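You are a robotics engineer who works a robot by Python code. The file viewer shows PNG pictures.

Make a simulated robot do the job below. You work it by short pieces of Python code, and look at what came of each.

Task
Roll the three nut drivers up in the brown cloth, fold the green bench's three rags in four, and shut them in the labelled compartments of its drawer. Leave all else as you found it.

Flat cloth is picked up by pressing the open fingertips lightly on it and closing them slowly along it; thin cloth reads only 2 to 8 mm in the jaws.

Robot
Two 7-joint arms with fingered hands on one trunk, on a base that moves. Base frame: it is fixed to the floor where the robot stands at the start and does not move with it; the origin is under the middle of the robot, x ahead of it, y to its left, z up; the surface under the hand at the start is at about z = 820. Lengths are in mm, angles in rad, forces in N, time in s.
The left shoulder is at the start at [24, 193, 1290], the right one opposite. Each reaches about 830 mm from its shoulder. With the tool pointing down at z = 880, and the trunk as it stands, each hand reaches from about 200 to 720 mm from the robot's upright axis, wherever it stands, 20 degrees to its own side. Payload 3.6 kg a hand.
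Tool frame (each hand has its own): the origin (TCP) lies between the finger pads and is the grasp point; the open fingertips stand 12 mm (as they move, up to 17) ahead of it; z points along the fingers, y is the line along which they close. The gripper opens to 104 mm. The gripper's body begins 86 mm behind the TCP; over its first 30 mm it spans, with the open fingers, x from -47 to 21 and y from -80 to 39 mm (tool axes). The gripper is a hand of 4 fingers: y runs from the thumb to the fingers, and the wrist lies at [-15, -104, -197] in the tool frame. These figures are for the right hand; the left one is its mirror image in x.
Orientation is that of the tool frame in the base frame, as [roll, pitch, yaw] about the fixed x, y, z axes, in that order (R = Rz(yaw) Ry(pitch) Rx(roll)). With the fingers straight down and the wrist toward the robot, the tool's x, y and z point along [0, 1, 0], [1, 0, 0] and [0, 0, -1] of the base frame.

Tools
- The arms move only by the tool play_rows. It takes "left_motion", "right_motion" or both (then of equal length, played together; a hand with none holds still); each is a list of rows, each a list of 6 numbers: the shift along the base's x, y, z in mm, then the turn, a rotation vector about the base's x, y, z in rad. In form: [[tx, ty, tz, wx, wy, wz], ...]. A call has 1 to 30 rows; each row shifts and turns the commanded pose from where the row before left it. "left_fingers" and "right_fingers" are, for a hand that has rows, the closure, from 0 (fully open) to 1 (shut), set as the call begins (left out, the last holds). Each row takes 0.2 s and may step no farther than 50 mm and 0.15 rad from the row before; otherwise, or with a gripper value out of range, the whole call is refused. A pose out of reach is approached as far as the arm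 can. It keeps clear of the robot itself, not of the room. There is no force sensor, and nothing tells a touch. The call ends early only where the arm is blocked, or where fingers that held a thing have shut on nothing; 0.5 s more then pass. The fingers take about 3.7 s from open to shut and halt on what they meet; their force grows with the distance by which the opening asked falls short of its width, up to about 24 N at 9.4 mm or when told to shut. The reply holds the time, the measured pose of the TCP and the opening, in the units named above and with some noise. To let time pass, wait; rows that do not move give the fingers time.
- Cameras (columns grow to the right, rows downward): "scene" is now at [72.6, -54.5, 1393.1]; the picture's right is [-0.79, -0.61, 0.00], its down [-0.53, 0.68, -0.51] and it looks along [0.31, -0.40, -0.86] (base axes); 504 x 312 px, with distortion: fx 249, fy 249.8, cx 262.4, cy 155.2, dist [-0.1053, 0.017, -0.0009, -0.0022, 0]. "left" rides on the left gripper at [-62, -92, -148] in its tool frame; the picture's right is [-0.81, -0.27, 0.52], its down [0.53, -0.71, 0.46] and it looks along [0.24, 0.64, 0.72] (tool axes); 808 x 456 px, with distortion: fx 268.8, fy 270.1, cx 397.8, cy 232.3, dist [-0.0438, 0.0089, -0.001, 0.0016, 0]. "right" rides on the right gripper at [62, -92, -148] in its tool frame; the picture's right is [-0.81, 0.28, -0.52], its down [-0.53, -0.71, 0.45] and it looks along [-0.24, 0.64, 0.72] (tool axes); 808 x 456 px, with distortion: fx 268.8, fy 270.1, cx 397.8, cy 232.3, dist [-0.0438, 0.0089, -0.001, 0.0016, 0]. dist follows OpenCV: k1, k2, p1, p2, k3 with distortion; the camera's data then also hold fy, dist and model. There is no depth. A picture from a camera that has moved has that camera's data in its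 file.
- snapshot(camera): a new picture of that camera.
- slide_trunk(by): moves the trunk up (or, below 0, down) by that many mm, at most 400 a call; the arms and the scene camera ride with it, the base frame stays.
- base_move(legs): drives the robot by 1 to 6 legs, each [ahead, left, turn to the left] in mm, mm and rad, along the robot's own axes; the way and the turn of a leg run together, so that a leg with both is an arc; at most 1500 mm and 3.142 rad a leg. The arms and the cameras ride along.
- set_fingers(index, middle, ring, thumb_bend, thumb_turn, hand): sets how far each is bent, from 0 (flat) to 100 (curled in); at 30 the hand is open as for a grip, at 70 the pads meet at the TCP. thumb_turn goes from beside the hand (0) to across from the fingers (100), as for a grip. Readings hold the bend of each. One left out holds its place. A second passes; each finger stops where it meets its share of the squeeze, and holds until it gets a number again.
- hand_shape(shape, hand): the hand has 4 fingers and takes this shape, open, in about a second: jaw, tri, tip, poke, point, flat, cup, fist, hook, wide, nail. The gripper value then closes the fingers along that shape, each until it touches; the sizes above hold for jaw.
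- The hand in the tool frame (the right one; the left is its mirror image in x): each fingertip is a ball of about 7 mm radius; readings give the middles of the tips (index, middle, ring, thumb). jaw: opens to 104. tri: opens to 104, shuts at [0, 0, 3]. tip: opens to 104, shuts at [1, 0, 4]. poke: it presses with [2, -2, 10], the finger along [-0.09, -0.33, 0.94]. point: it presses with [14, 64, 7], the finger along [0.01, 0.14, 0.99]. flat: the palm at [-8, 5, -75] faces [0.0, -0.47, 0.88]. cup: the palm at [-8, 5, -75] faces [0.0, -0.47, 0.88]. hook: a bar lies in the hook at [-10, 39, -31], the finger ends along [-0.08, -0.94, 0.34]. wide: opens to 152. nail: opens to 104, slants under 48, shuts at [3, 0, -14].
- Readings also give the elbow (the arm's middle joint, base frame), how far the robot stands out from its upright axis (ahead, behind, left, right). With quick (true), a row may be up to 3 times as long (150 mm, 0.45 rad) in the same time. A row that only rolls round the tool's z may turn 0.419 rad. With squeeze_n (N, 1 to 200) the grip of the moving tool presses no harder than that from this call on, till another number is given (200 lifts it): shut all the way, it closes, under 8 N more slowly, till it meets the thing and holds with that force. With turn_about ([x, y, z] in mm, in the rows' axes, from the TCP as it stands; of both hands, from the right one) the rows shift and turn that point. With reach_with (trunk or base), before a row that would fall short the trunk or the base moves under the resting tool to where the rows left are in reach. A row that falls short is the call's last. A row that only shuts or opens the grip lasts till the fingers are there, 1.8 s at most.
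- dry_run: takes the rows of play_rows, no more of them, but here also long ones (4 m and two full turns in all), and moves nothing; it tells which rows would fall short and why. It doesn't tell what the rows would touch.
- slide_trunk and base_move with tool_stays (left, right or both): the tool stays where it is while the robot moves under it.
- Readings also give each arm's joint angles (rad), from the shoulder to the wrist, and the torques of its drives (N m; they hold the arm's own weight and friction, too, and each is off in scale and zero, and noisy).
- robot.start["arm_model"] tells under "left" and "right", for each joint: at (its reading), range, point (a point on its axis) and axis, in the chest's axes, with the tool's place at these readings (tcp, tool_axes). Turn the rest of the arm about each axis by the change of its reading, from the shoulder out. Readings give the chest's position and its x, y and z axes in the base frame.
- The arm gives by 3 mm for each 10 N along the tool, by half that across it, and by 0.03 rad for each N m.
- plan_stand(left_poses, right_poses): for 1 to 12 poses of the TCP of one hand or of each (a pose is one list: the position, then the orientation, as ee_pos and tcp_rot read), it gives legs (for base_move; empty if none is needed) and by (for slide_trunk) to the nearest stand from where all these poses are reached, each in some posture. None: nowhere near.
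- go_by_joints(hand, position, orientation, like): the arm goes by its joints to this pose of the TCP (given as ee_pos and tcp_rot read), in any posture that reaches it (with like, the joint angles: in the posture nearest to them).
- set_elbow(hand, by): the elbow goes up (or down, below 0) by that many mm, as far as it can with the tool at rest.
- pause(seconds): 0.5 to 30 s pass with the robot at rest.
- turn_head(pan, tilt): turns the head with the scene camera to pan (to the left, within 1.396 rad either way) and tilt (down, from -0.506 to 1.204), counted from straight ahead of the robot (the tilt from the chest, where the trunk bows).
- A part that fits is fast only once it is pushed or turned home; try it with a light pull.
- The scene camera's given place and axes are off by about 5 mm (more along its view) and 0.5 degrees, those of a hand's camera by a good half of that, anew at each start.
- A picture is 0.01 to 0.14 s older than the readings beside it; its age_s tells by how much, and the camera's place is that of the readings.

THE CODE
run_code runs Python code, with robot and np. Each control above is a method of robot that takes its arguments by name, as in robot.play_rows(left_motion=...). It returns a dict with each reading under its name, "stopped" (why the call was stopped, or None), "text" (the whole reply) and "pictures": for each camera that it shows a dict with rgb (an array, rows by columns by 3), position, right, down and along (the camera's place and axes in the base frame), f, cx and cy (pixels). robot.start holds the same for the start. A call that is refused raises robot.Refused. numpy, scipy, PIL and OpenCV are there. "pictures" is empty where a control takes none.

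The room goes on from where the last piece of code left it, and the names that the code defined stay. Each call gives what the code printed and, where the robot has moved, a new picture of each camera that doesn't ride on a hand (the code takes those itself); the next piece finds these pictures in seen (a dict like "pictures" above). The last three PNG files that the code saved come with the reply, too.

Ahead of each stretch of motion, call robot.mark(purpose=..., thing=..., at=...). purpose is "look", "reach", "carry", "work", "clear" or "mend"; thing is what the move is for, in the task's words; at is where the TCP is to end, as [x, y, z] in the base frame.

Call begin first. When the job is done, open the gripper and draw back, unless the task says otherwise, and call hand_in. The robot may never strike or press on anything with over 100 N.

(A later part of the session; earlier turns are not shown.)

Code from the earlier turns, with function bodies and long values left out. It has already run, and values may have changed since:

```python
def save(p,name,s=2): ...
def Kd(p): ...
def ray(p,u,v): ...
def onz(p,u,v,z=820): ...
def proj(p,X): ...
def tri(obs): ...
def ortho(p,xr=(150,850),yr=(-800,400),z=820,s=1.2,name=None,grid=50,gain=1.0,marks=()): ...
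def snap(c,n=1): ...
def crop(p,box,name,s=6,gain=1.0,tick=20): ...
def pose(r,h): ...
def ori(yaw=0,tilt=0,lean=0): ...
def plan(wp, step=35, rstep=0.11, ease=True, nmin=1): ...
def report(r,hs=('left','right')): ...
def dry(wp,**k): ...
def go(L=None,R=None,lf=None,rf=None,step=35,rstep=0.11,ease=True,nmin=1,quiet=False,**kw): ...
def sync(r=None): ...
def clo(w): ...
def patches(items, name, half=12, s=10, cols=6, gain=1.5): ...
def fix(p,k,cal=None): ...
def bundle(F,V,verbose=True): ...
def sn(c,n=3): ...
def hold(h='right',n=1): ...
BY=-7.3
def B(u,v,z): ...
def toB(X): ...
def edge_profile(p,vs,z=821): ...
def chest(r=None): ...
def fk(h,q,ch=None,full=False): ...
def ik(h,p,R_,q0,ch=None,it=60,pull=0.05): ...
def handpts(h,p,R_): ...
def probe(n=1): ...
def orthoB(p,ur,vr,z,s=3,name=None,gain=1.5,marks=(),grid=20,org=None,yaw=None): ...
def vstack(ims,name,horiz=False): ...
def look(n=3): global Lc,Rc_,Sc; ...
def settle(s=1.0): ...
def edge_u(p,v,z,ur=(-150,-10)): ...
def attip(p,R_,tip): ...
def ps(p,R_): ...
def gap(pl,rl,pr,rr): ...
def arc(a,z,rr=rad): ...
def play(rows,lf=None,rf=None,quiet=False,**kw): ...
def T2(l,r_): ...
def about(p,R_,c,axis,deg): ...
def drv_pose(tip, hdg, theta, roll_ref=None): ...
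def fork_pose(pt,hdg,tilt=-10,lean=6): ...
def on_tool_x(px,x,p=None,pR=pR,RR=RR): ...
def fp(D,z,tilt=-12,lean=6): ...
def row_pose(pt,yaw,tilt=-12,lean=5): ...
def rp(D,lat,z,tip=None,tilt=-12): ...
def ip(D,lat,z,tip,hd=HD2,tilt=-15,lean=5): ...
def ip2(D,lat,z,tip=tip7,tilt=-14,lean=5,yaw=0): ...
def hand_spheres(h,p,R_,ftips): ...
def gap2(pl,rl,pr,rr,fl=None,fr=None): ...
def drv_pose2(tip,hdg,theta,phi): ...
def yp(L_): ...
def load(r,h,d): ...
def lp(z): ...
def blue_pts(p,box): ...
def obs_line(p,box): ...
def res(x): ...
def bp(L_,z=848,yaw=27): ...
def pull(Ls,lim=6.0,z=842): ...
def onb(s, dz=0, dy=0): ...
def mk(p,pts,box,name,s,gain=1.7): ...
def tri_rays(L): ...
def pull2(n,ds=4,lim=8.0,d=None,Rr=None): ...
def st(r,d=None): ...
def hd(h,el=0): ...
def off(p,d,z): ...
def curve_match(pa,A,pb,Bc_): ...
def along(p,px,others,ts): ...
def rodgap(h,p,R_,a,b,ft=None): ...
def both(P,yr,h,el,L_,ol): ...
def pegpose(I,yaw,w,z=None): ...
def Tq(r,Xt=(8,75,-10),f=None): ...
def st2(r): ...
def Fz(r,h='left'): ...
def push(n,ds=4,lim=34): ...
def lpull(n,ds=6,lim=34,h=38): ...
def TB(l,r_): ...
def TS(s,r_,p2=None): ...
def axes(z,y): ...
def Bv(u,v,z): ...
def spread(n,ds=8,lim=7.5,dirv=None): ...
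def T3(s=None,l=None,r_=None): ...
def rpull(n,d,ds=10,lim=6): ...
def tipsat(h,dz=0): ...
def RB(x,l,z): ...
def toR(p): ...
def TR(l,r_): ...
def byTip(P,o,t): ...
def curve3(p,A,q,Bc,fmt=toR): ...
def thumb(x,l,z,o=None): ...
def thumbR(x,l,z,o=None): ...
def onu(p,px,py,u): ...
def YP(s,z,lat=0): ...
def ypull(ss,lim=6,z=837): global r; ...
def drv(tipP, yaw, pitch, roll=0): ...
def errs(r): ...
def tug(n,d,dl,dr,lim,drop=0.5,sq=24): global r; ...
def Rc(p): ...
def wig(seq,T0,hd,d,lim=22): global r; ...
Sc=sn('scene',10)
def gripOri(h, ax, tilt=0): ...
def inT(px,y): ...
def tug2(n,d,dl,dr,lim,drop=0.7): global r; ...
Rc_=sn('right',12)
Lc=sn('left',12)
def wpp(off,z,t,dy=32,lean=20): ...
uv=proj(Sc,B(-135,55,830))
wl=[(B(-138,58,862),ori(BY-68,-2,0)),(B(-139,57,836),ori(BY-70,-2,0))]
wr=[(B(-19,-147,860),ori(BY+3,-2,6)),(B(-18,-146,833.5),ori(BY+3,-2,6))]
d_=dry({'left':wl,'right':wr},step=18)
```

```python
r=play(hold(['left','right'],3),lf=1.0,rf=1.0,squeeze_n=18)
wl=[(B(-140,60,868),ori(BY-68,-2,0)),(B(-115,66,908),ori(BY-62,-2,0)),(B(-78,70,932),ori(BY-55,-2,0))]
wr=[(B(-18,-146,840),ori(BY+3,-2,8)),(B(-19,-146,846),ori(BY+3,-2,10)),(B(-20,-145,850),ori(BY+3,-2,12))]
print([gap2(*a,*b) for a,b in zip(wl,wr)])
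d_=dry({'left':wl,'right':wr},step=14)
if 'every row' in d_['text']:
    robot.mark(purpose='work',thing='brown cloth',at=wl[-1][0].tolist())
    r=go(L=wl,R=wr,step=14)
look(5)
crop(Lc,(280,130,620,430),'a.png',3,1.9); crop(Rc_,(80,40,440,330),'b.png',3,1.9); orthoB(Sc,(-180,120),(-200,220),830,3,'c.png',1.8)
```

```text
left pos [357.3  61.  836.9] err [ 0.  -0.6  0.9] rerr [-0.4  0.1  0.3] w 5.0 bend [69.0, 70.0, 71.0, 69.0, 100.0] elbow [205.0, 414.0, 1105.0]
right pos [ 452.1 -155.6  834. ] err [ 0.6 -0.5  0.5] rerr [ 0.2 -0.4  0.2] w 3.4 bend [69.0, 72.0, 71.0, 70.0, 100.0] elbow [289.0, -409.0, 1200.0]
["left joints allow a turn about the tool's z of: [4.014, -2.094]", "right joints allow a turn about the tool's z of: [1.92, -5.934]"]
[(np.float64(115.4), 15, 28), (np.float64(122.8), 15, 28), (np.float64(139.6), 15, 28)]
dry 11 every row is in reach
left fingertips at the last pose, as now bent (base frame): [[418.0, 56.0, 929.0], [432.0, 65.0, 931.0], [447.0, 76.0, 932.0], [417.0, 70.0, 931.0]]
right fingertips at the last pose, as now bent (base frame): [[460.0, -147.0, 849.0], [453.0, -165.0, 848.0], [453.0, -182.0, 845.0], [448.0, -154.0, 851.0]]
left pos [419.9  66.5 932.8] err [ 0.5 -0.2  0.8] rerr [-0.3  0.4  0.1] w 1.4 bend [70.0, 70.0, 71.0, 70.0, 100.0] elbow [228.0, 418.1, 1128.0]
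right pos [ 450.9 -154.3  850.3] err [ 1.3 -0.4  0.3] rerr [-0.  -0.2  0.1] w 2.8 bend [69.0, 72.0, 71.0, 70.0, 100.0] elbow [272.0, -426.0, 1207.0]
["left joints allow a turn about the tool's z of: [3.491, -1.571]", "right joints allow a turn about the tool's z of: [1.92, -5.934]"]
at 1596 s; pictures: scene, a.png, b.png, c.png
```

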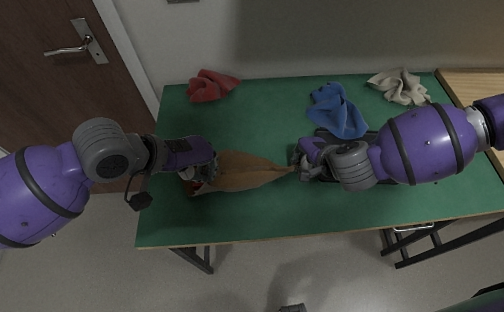

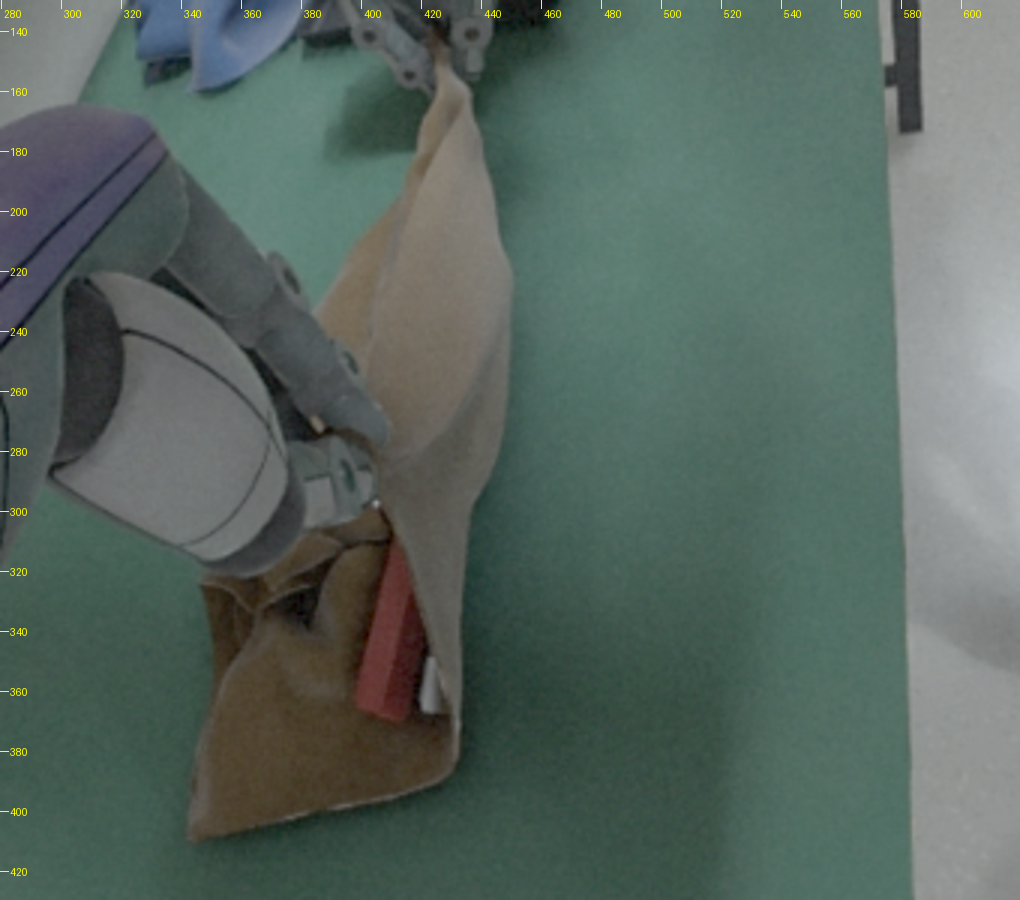

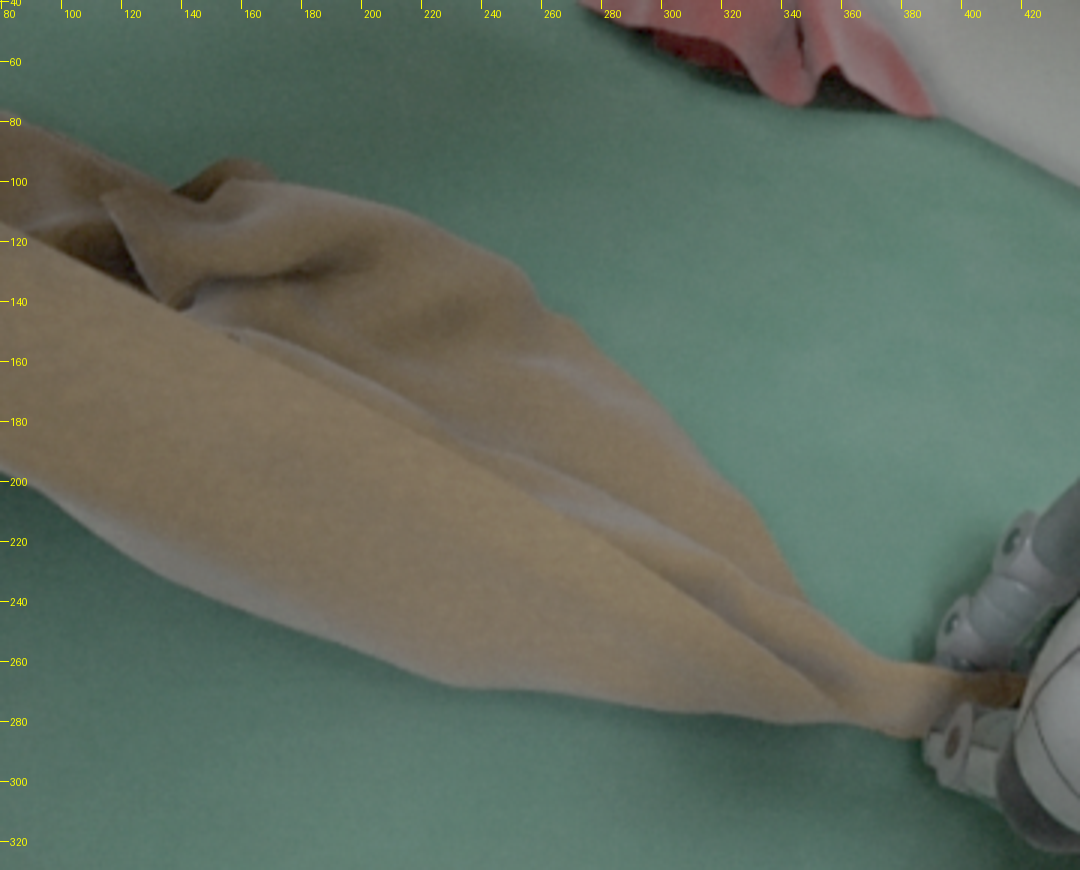

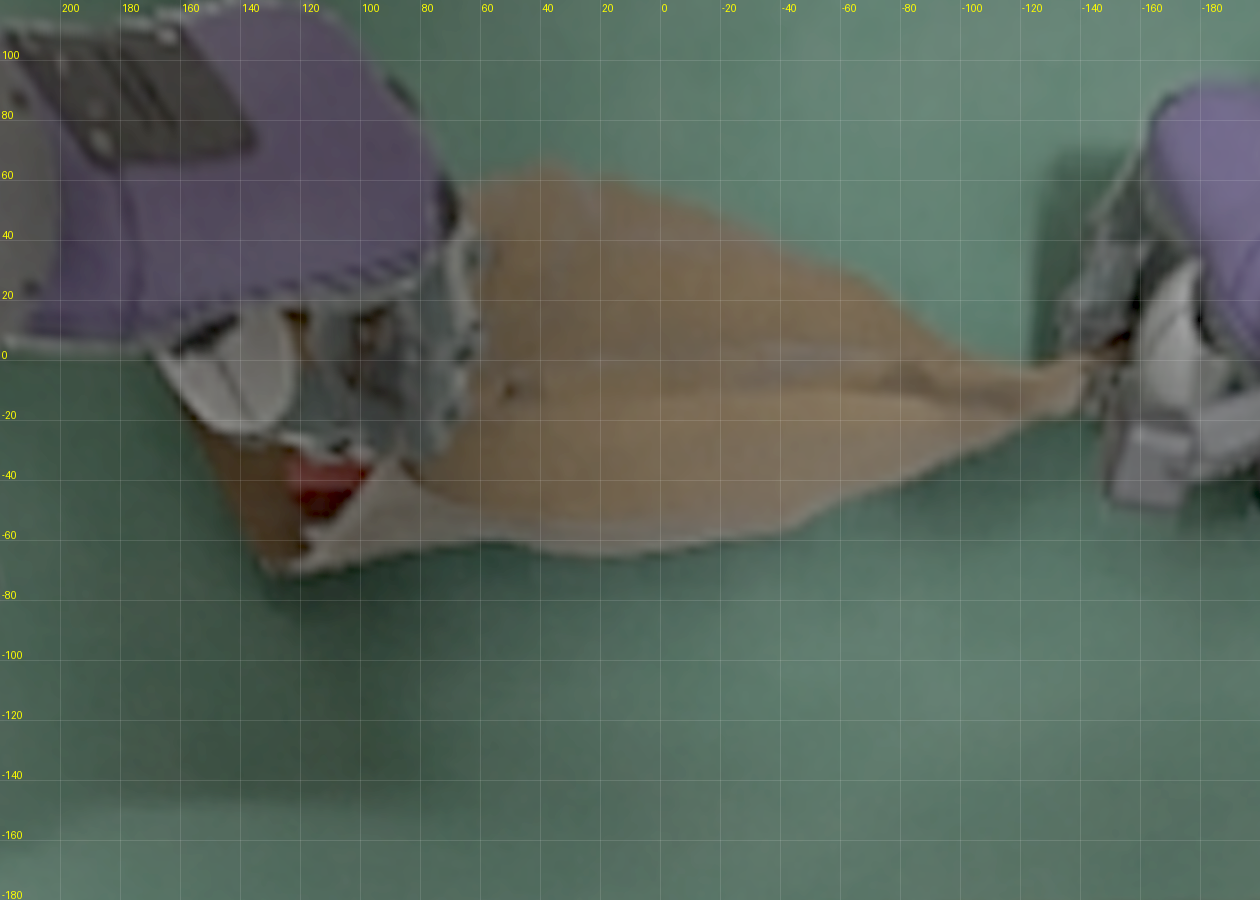

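```python
wl=[(B(-40,78,932),ori(BY-55,-4,0)),(B(-3,86,905),ori(BY-55,-8,0)),(B(22,90,868),ori(BY-55,-10,0))]
wr=[(B(-19,-142,852),ori(BY+3,-2,13)),(B(-18,-138,855),ori(BY+3,-2,14)),(B(-16,-134,858),ori(BY+3,-2,15))]
print([gap2(*a,*b) for a,b in zip(wl,wr)])
d_=dry({'left':wl,'right':wr},step=14)
if 'every row' in d_['text']:
    robot.mark(purpose='work',thing='brown cloth',at=wl[-1][0].tolist())
    r=go(L=wl,R=wr,step=14)
look(5)
crop(Lc,(330,130,670,456),'a.png',3,1.9); crop(Rc_,(40,40,440,330),'b.png',3,1.9); orthoB(Sc,(-120,120),(-200,220),835,3,'c.png',1.8)
```

```text
[(np.float64(161.2), 15, 28), (np.float64(186.4), 15, 28), (np.float64(188.5), 1, 1)]
dry 11 every row is in reach
left fingertips at the last pose, as now bent (base frame): [[521.0, 65.0, 866.0], [535.0, 72.0, 866.0], [548.0, 85.0, 868.0], [523.0, 78.0, 867.0]]
right fingertips at the last pose, as now bent (base frame): [[466.0, -137.0, 857.0], [456.0, -153.0, 855.0], [456.0, -171.0, 852.0], [454.0, -144.0, 859.0]]
left pos [521.1  73.6 868.2] err [-0.1 -0.3  0.2] rerr [-0.2  0.1  0.3] w 0.0 bend [71.0, 70.0, 71.0, 72.0, 100.0] elbow [251.0, 381.0, 1105.0]
right pos [ 455.2 -144.   858.4] err [ 0.2 -0.5  0.4] rerr [ 0.  -0.   0.3] w 2.8 bend [68.0, 72.0, 71.0, 70.0, 100.0] elbow [273.0, -427.0, 1211.0]
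["left joints allow a turn about the tool's z of: [2.618, -2.967]", "right joints allow a turn about the tool's z of: [2.094, -5.76]"]
at 1599 s; pictures: scene, a.png, b.png, c.png
```

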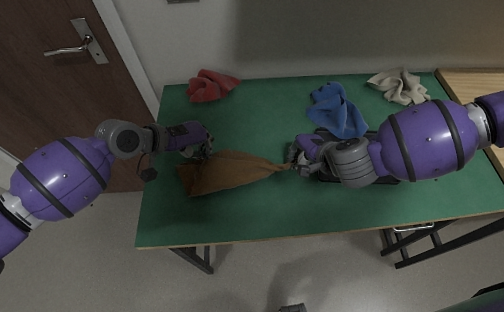

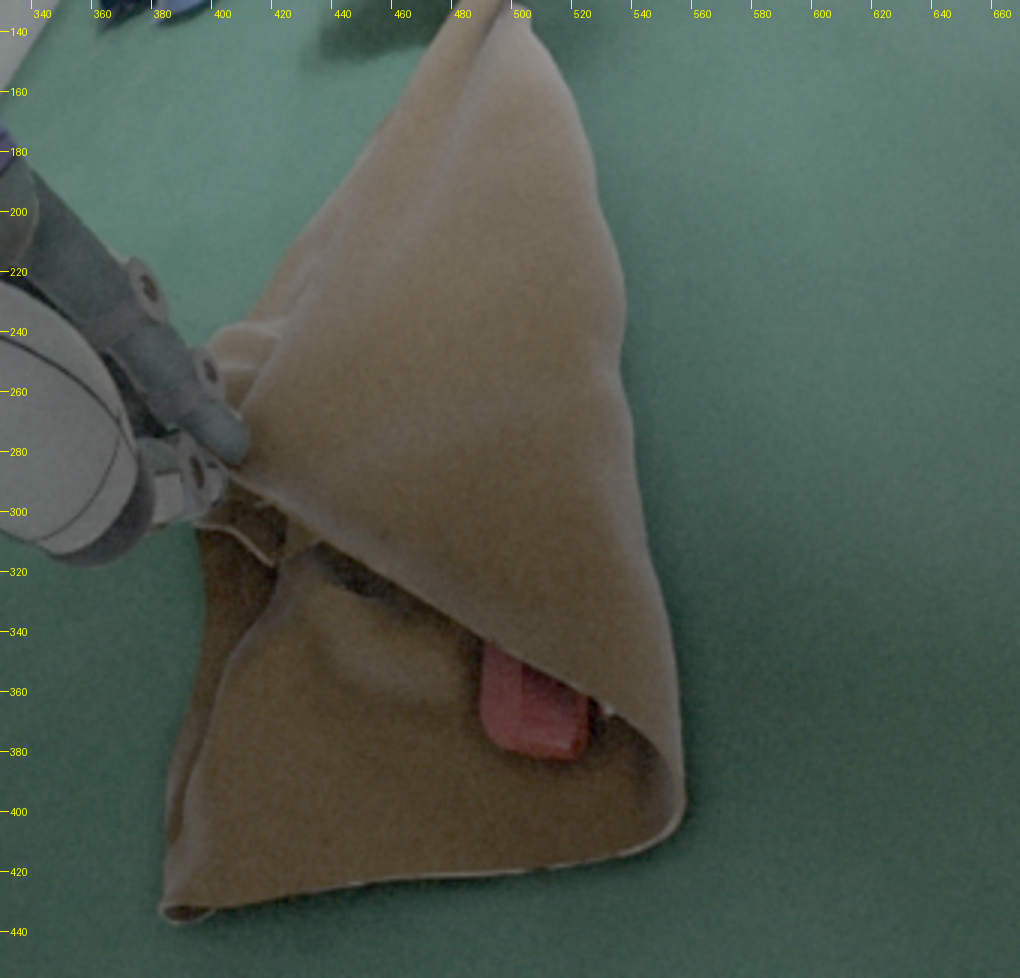

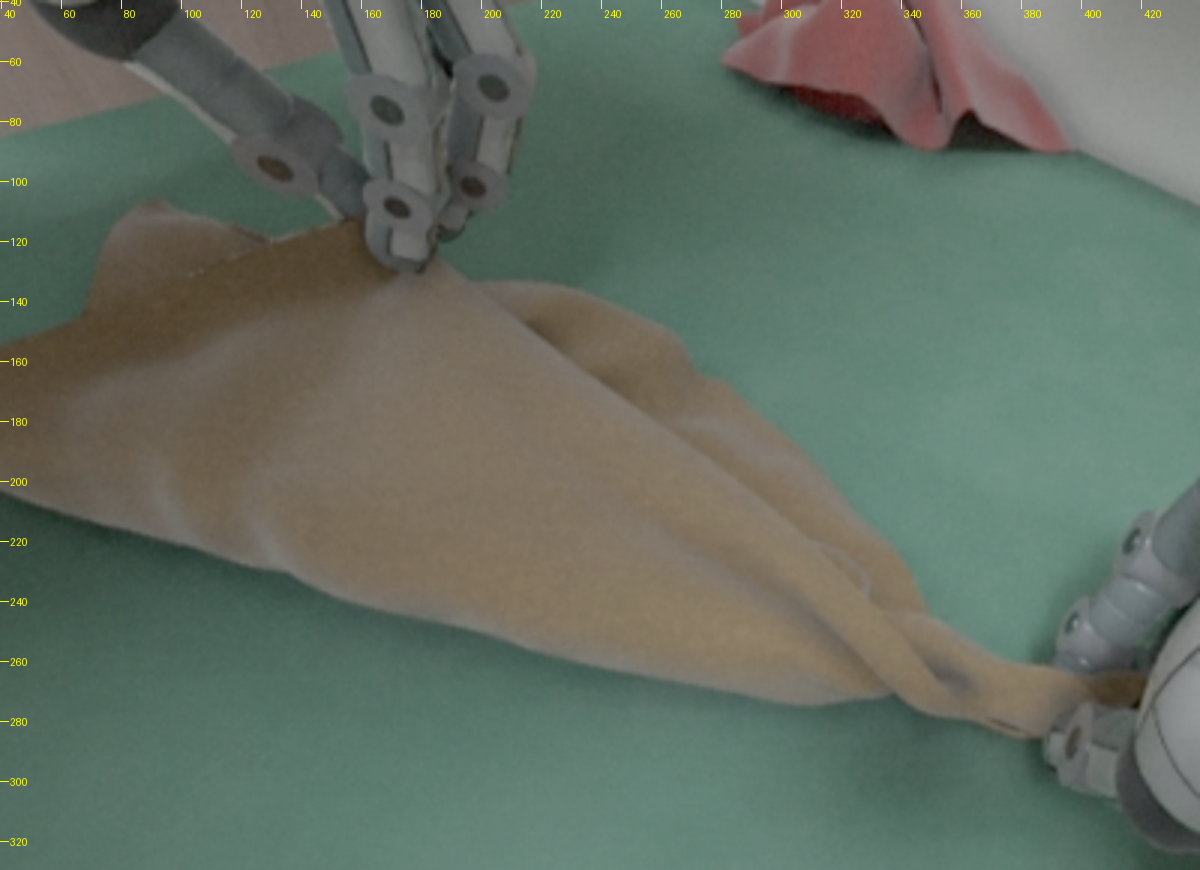

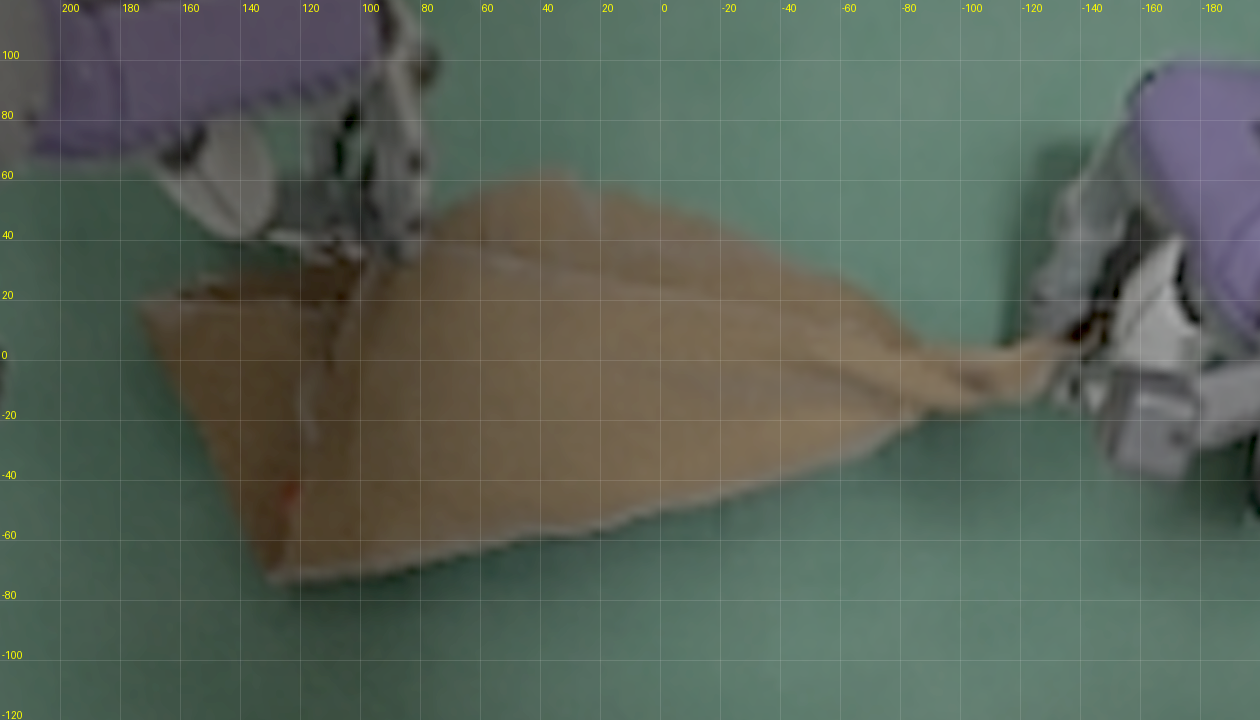

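```python
wl=[(B(20,98,866),ori(BY-55,-10,0)),(B(17,108,862),ori(BY-55,-10,0)),(B(16,114,858),ori(BY-55,-10,0)),(B(16,116,856),ori(BY-55,-10,0))]
wr=[(B(-14,-118,882),ori(BY+5,-2,16)),(B(-14,-82,902),ori(BY+8,-2,18)),(B(-17,-38,893),ori(BY+10,-2,18)),(B(-20,-10,870),ori(BY+10,-2,15))]
print([gap2(*a,*b) for a,b in zip(wl,wr)])
d_=dry({'left':wl,'right':wr},step=14)
if 'every row' in d_['text']:
    robot.mark(purpose='work',thing='brown cloth',at=wr[-1][0].tolist())
    r=go(L=wl,R=wr,step=14)
look(5)
crop(Lc,(330,130,670,456),'a.png',3,1.9); crop(Rc_,(140,100,540,400),'b.png',3,1.9); orthoB(Sc,(-120,120),(-200,220),835,3,'c.png',1.8)
```

```text
[(np.float64(181.2), 1, 0), (np.float64(152.9), 4, 1), (np.float64(116.4), 2, 0), (np.float64(91.0), 2, 1)]
dry 13 every row is in reach
left fingertips at the last pose, as now bent (base frame): [[515.0, 94.0, 854.0], [532.0, 99.0, 854.0], [544.0, 113.0, 855.0], [521.0, 104.0, 855.0]]
right fingertips at the last pose, as now bent (base frame): [[476.0, -12.0, 869.0], [469.0, -29.0, 868.0], [471.0, -47.0, 864.0], [466.0, -20.0, 871.0]]
left pos [518.5 100.4 856.3] err [-0.  -0.   0.3] rerr [-0.1  0.1  0.3] w 0.0 bend [71.0, 70.0, 71.0, 72.0, 100.0] elbow [240.0, 392.0, 1107.0]
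right pos [467.9 -20.4 871.3] err [ 1.1 -0.4  1.3] rerr [0.3 0.1 0.1] w 1.7 bend [68.0, 72.0, 71.0, 70.0, 100.0] elbow [339.0, -343.0, 1197.0]
["left joints allow a turn about the tool's z of: [2.618, -3.142]", "right joints allow a turn about the tool's z of: [1.92, -6.109]"]
at 1602 s; pictures: scene, a.png, b.png, c.png
```

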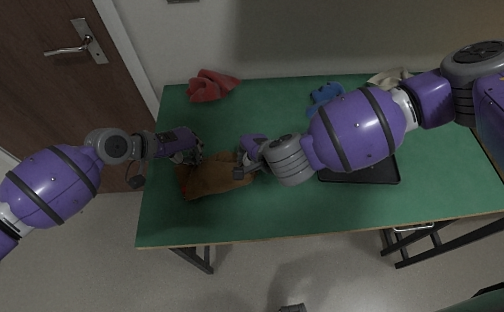

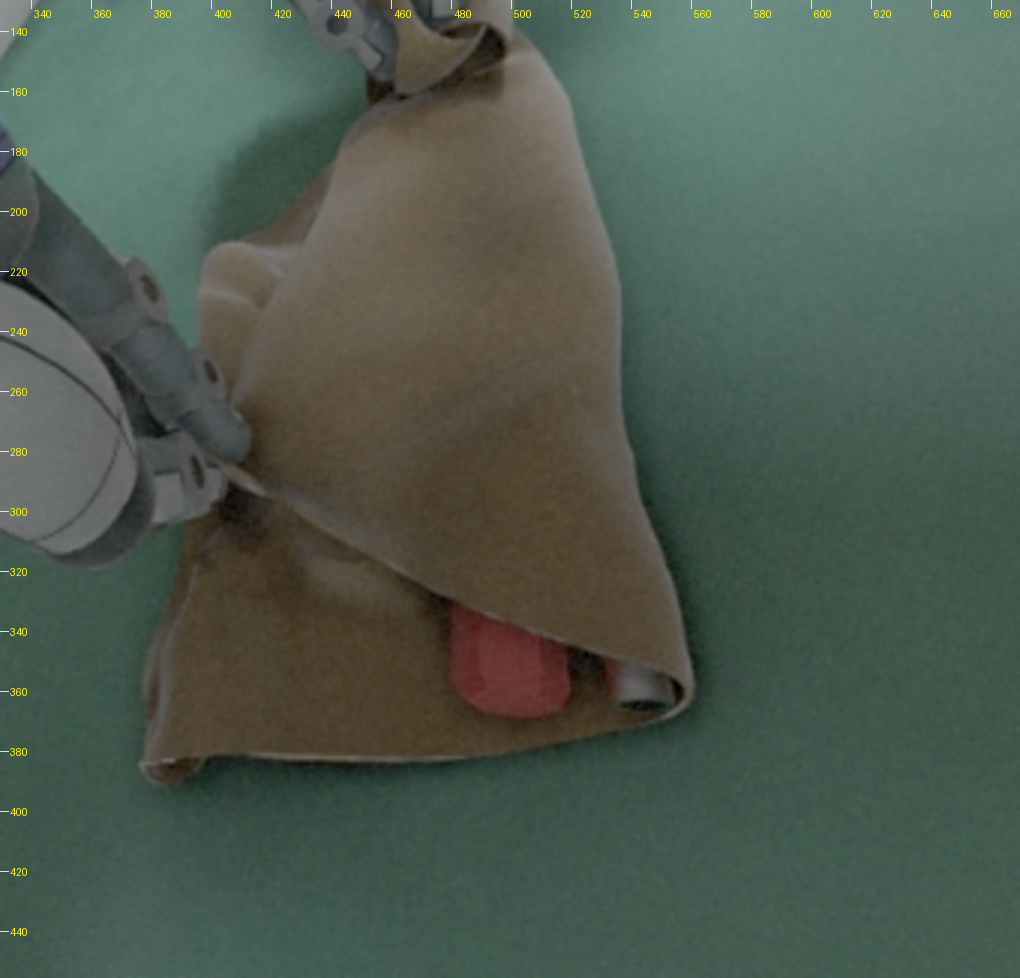

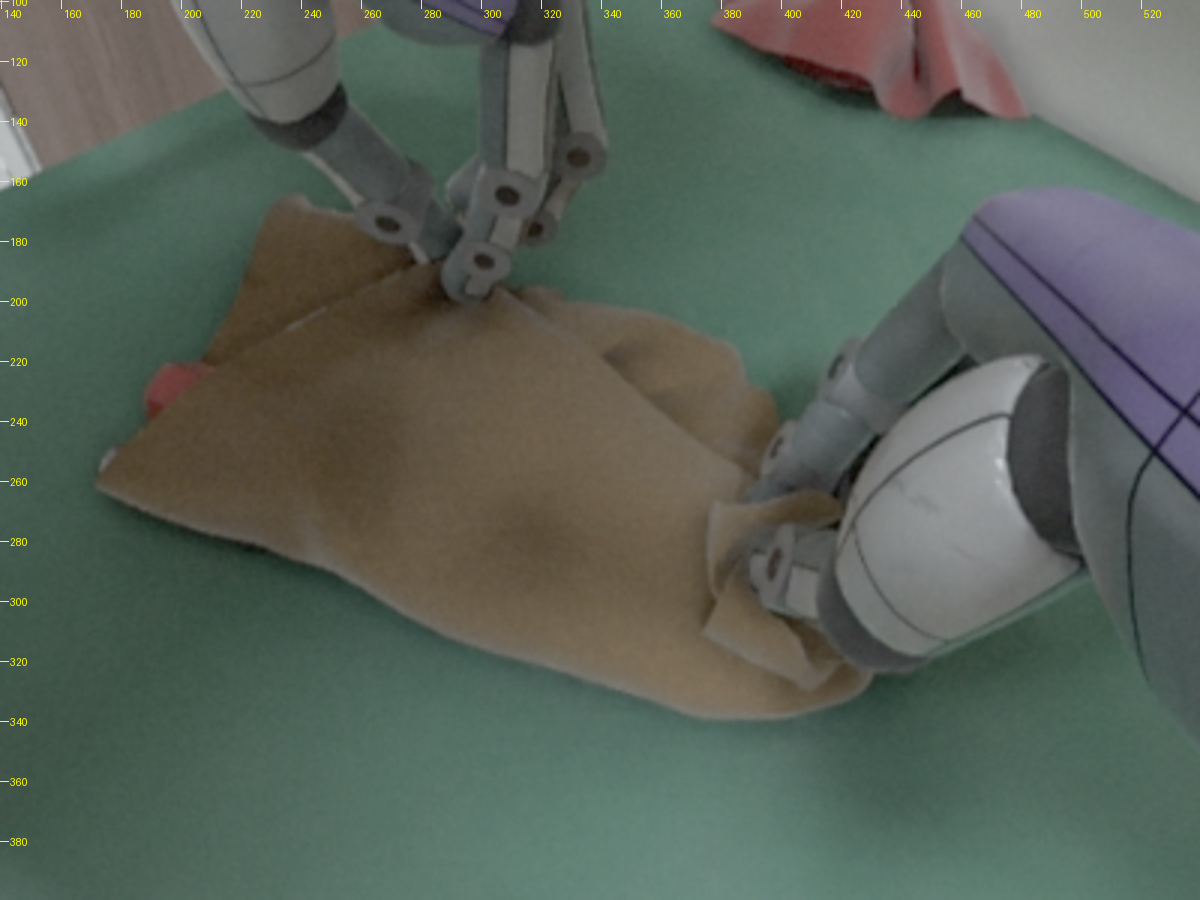

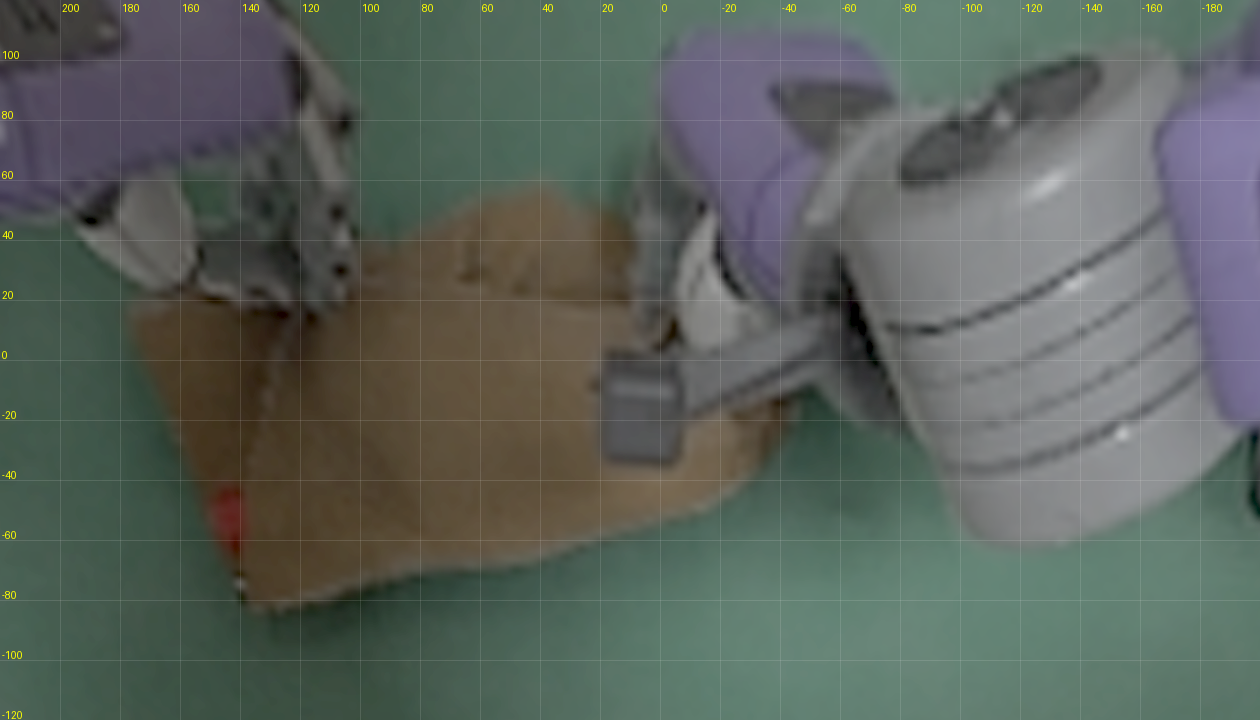

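```python
robot.mark(purpose='mend',thing='nut drivers',at=B(-62,175,836).tolist())
r=go(R=[(B(-16,-32,876),ori(BY+10,-2,15)),(B(-13,-55,878),ori(BY+10,-2,15))],step=14,quiet=True)
r=go(L=[(B(16,116,852),ori(BY-55,-10,0))],step=8,quiet=True)
r=play(hold('left',2),lf=clo(24),quiet=True)
wl=[(B(22,124,880),ori(BY-58,-10,0)),(B(-25,170,890),ori(BY-68,-20,0)),(B(-68,186,866),ori(BY-76,-28,0))]
d_=dry({'left':wl},step=22)
if 'every row' in d_['text']:
    r=go(L=wl,lf=clo(14),step=22)
look(5)
crop(Lc,(300,130,600,380),'a.png',4,1.9); crop(Rc_,(100,100,500,370),'b.png',3,1.9); orthoB(Sc,(-120,120),(-200,220),835,3,'c.png',1.8)
```

```text
dry 8 every row is in reach
left fingertips at the last pose, as now bent (base frame): [[441.0, 161.0, 872.0], [458.0, 164.0, 872.0], [474.0, 167.0, 875.0], [443.0, 197.0, 854.0]]
left pos [444.4 180.4 867. ] err [ 0.3 -0.1  1. ] rerr [-0.3  0.3  0.2] w 12.9 bend [65.0, 65.0, 64.0, 65.0, 100.0] elbow [177.0, 426.0, 1101.0]
["left joints allow a turn about the tool's z of: [1.92, -0.873]"]
at 1607 s; pictures: scene, a.png, b.png, c.png
```

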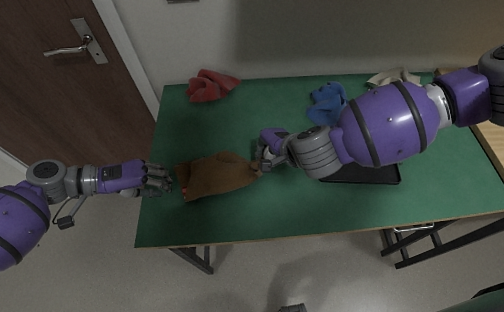

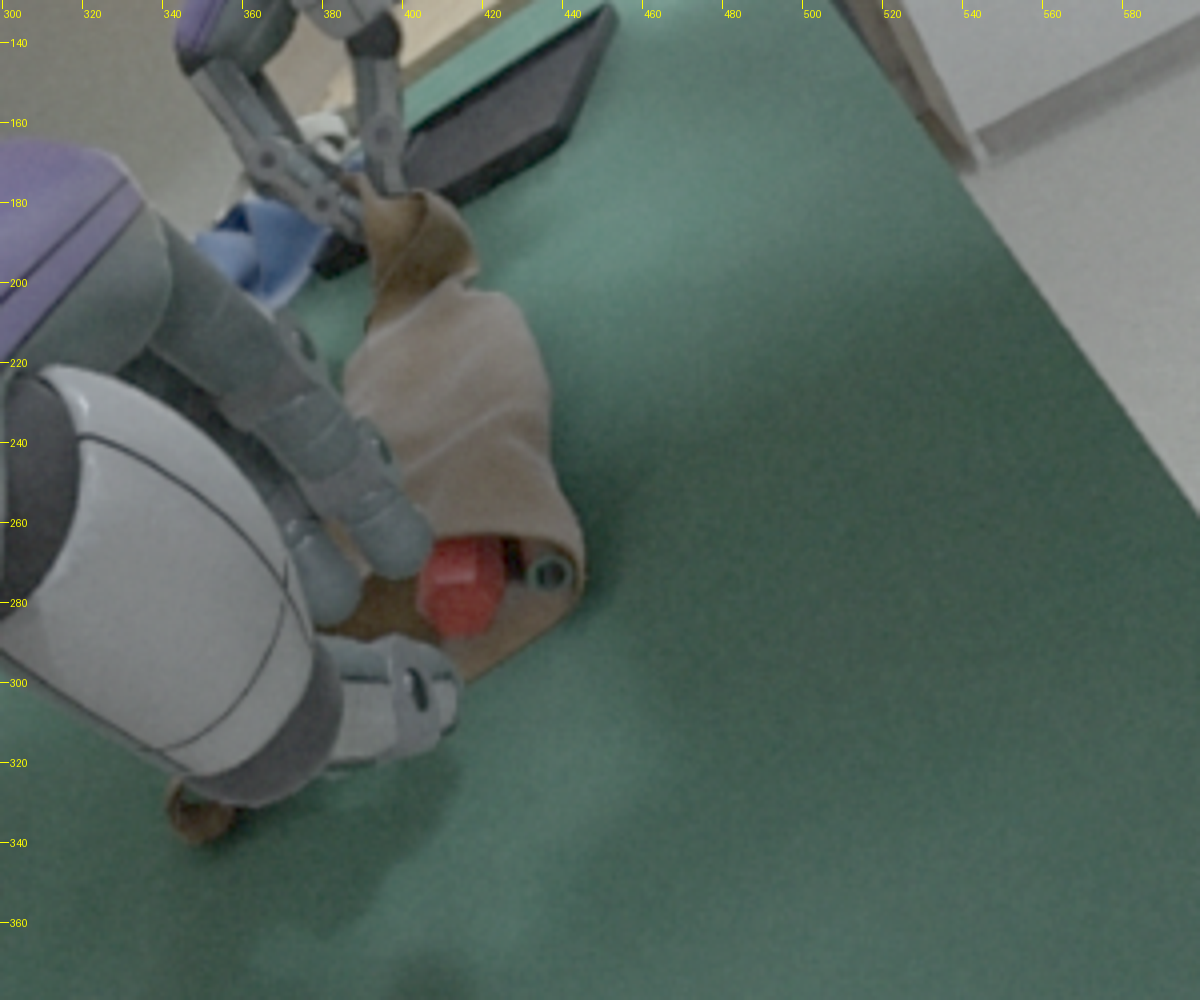

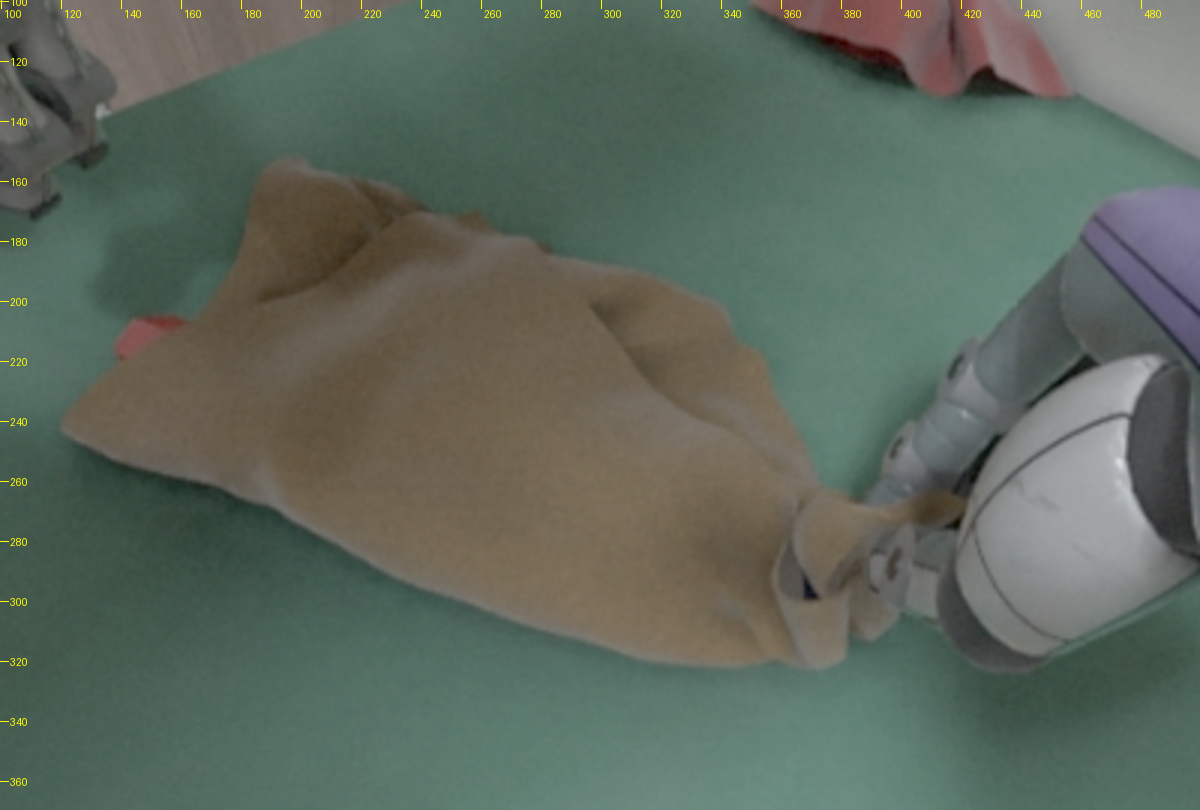

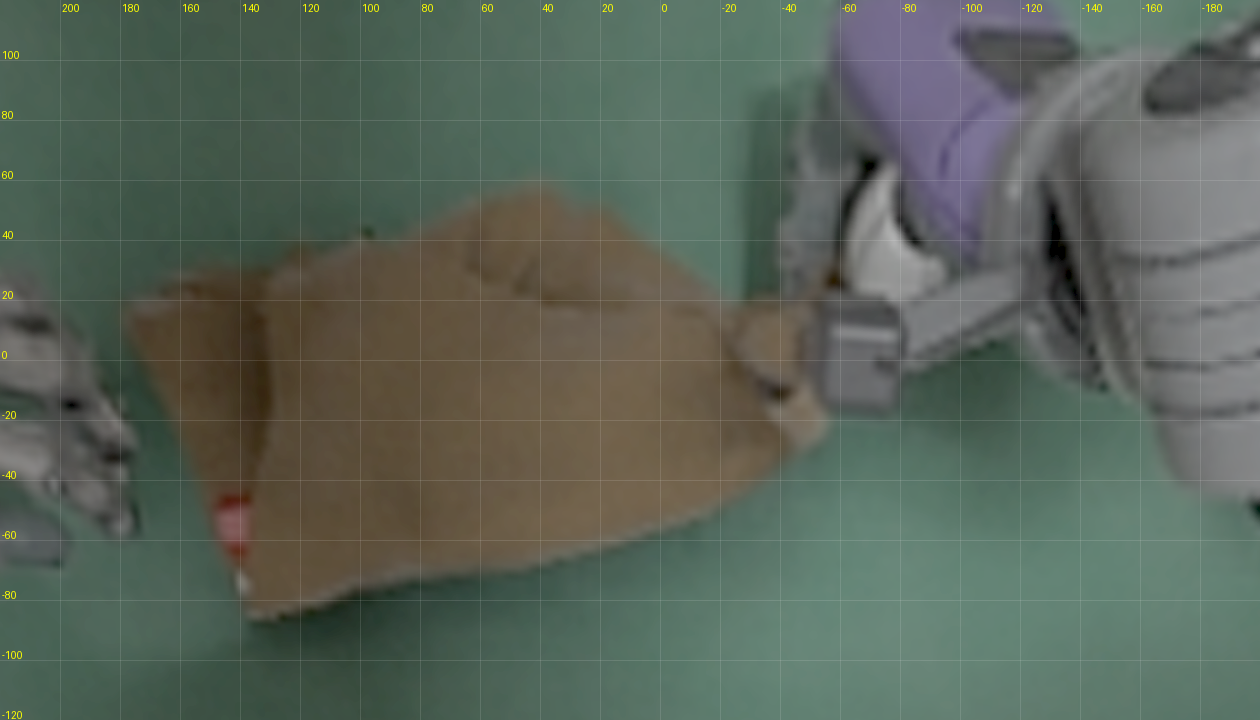

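```python
pr=proj(Sc,B(-54,149,835)); print(T3(tuple(pr),(414,281),None)); pr=proj(Sc,B(-75,141,835)); print(T3(tuple(pr),(437,272),None))
o=ori(BY-76,-26,0); th=np.array([0.1,-39.5,2.5])
dirp=Bv(np.cos(np.radians(-76)),np.sin(np.radians(-76)),0)
P0=B(-55,148,832.5)-dirp*18; P1=B(-55,148,832.5)+dirp*16
wl=[(byTip(P0+[0,0,14],o,th),o),(byTip(P0,o,th),o)]
print([toB(w[0]).round() for w in wl])
d_=dry({'left':wl},step=14)
if 'every row' in d_['text']:
    r=play(hold('left',1),lf=clo(63),quiet=True)
    r=go(L=wl,step=12)
    print([toB(t).round() for t in tipsat('left')])
    robot.mark(purpose='mend',thing='nut drivers',at=byTip(P1,o,th).tolist())
    r=go(L=[(byTip(P1,o,th),o)],step=8)
look(5)
crop(Lc,(300,180,600,400),'a.png',4,1.9); crop(Rc_,(80,100,480,370),'b.png',3,1.9); orthoB(Sc,(-120,120),(-200,220),835,3,'c.png',1.8)
```

```text
(array([-56., 148., 837.]), array([1.2, 1.2]), 49)
(array([-76., 141., 833.]), array([1.6, 1.6]), 56)
[array([-51., 132., 866.]), array([-51., 132., 852.])]
dry 6 every row is in reach
left fingertips at the last pose, as now bent (base frame): [[450.0, 110.0, 855.0], [467.0, 112.0, 855.0], [484.0, 114.0, 858.0], [453.0, 137.0, 843.0]]
left pos [454.4 124.5 852.5] err [ 0.4 -0.4  0.4] rerr [-0.4  0.3 -0.1] w 63.3 bend [46.0, 46.0, 46.0, 46.0, 99.0] elbow [195.0, 401.0, 1083.0]
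["left joints allow a turn about the tool's z of: [2.094, -0.698]"]
[array([-48.,  96., 866.]), array([-31.,  99., 865.]), array([-16., 105., 869.]), array([-60., 166., 832.])]
left pos [458.4  91.2 852.1] err [0.5 0.1 0. ] rerr [-0.3  0.3 -0.1] w 63.3 bend [46.0, 46.0, 46.0, 46.0, 99.0] elbow [207.0, 390.0, 1078.0]
["left joints allow a turn about the tool's z of: [2.269, -0.524]"]
at 1612 s; pictures: scene, a.png, b.png, c.png
```

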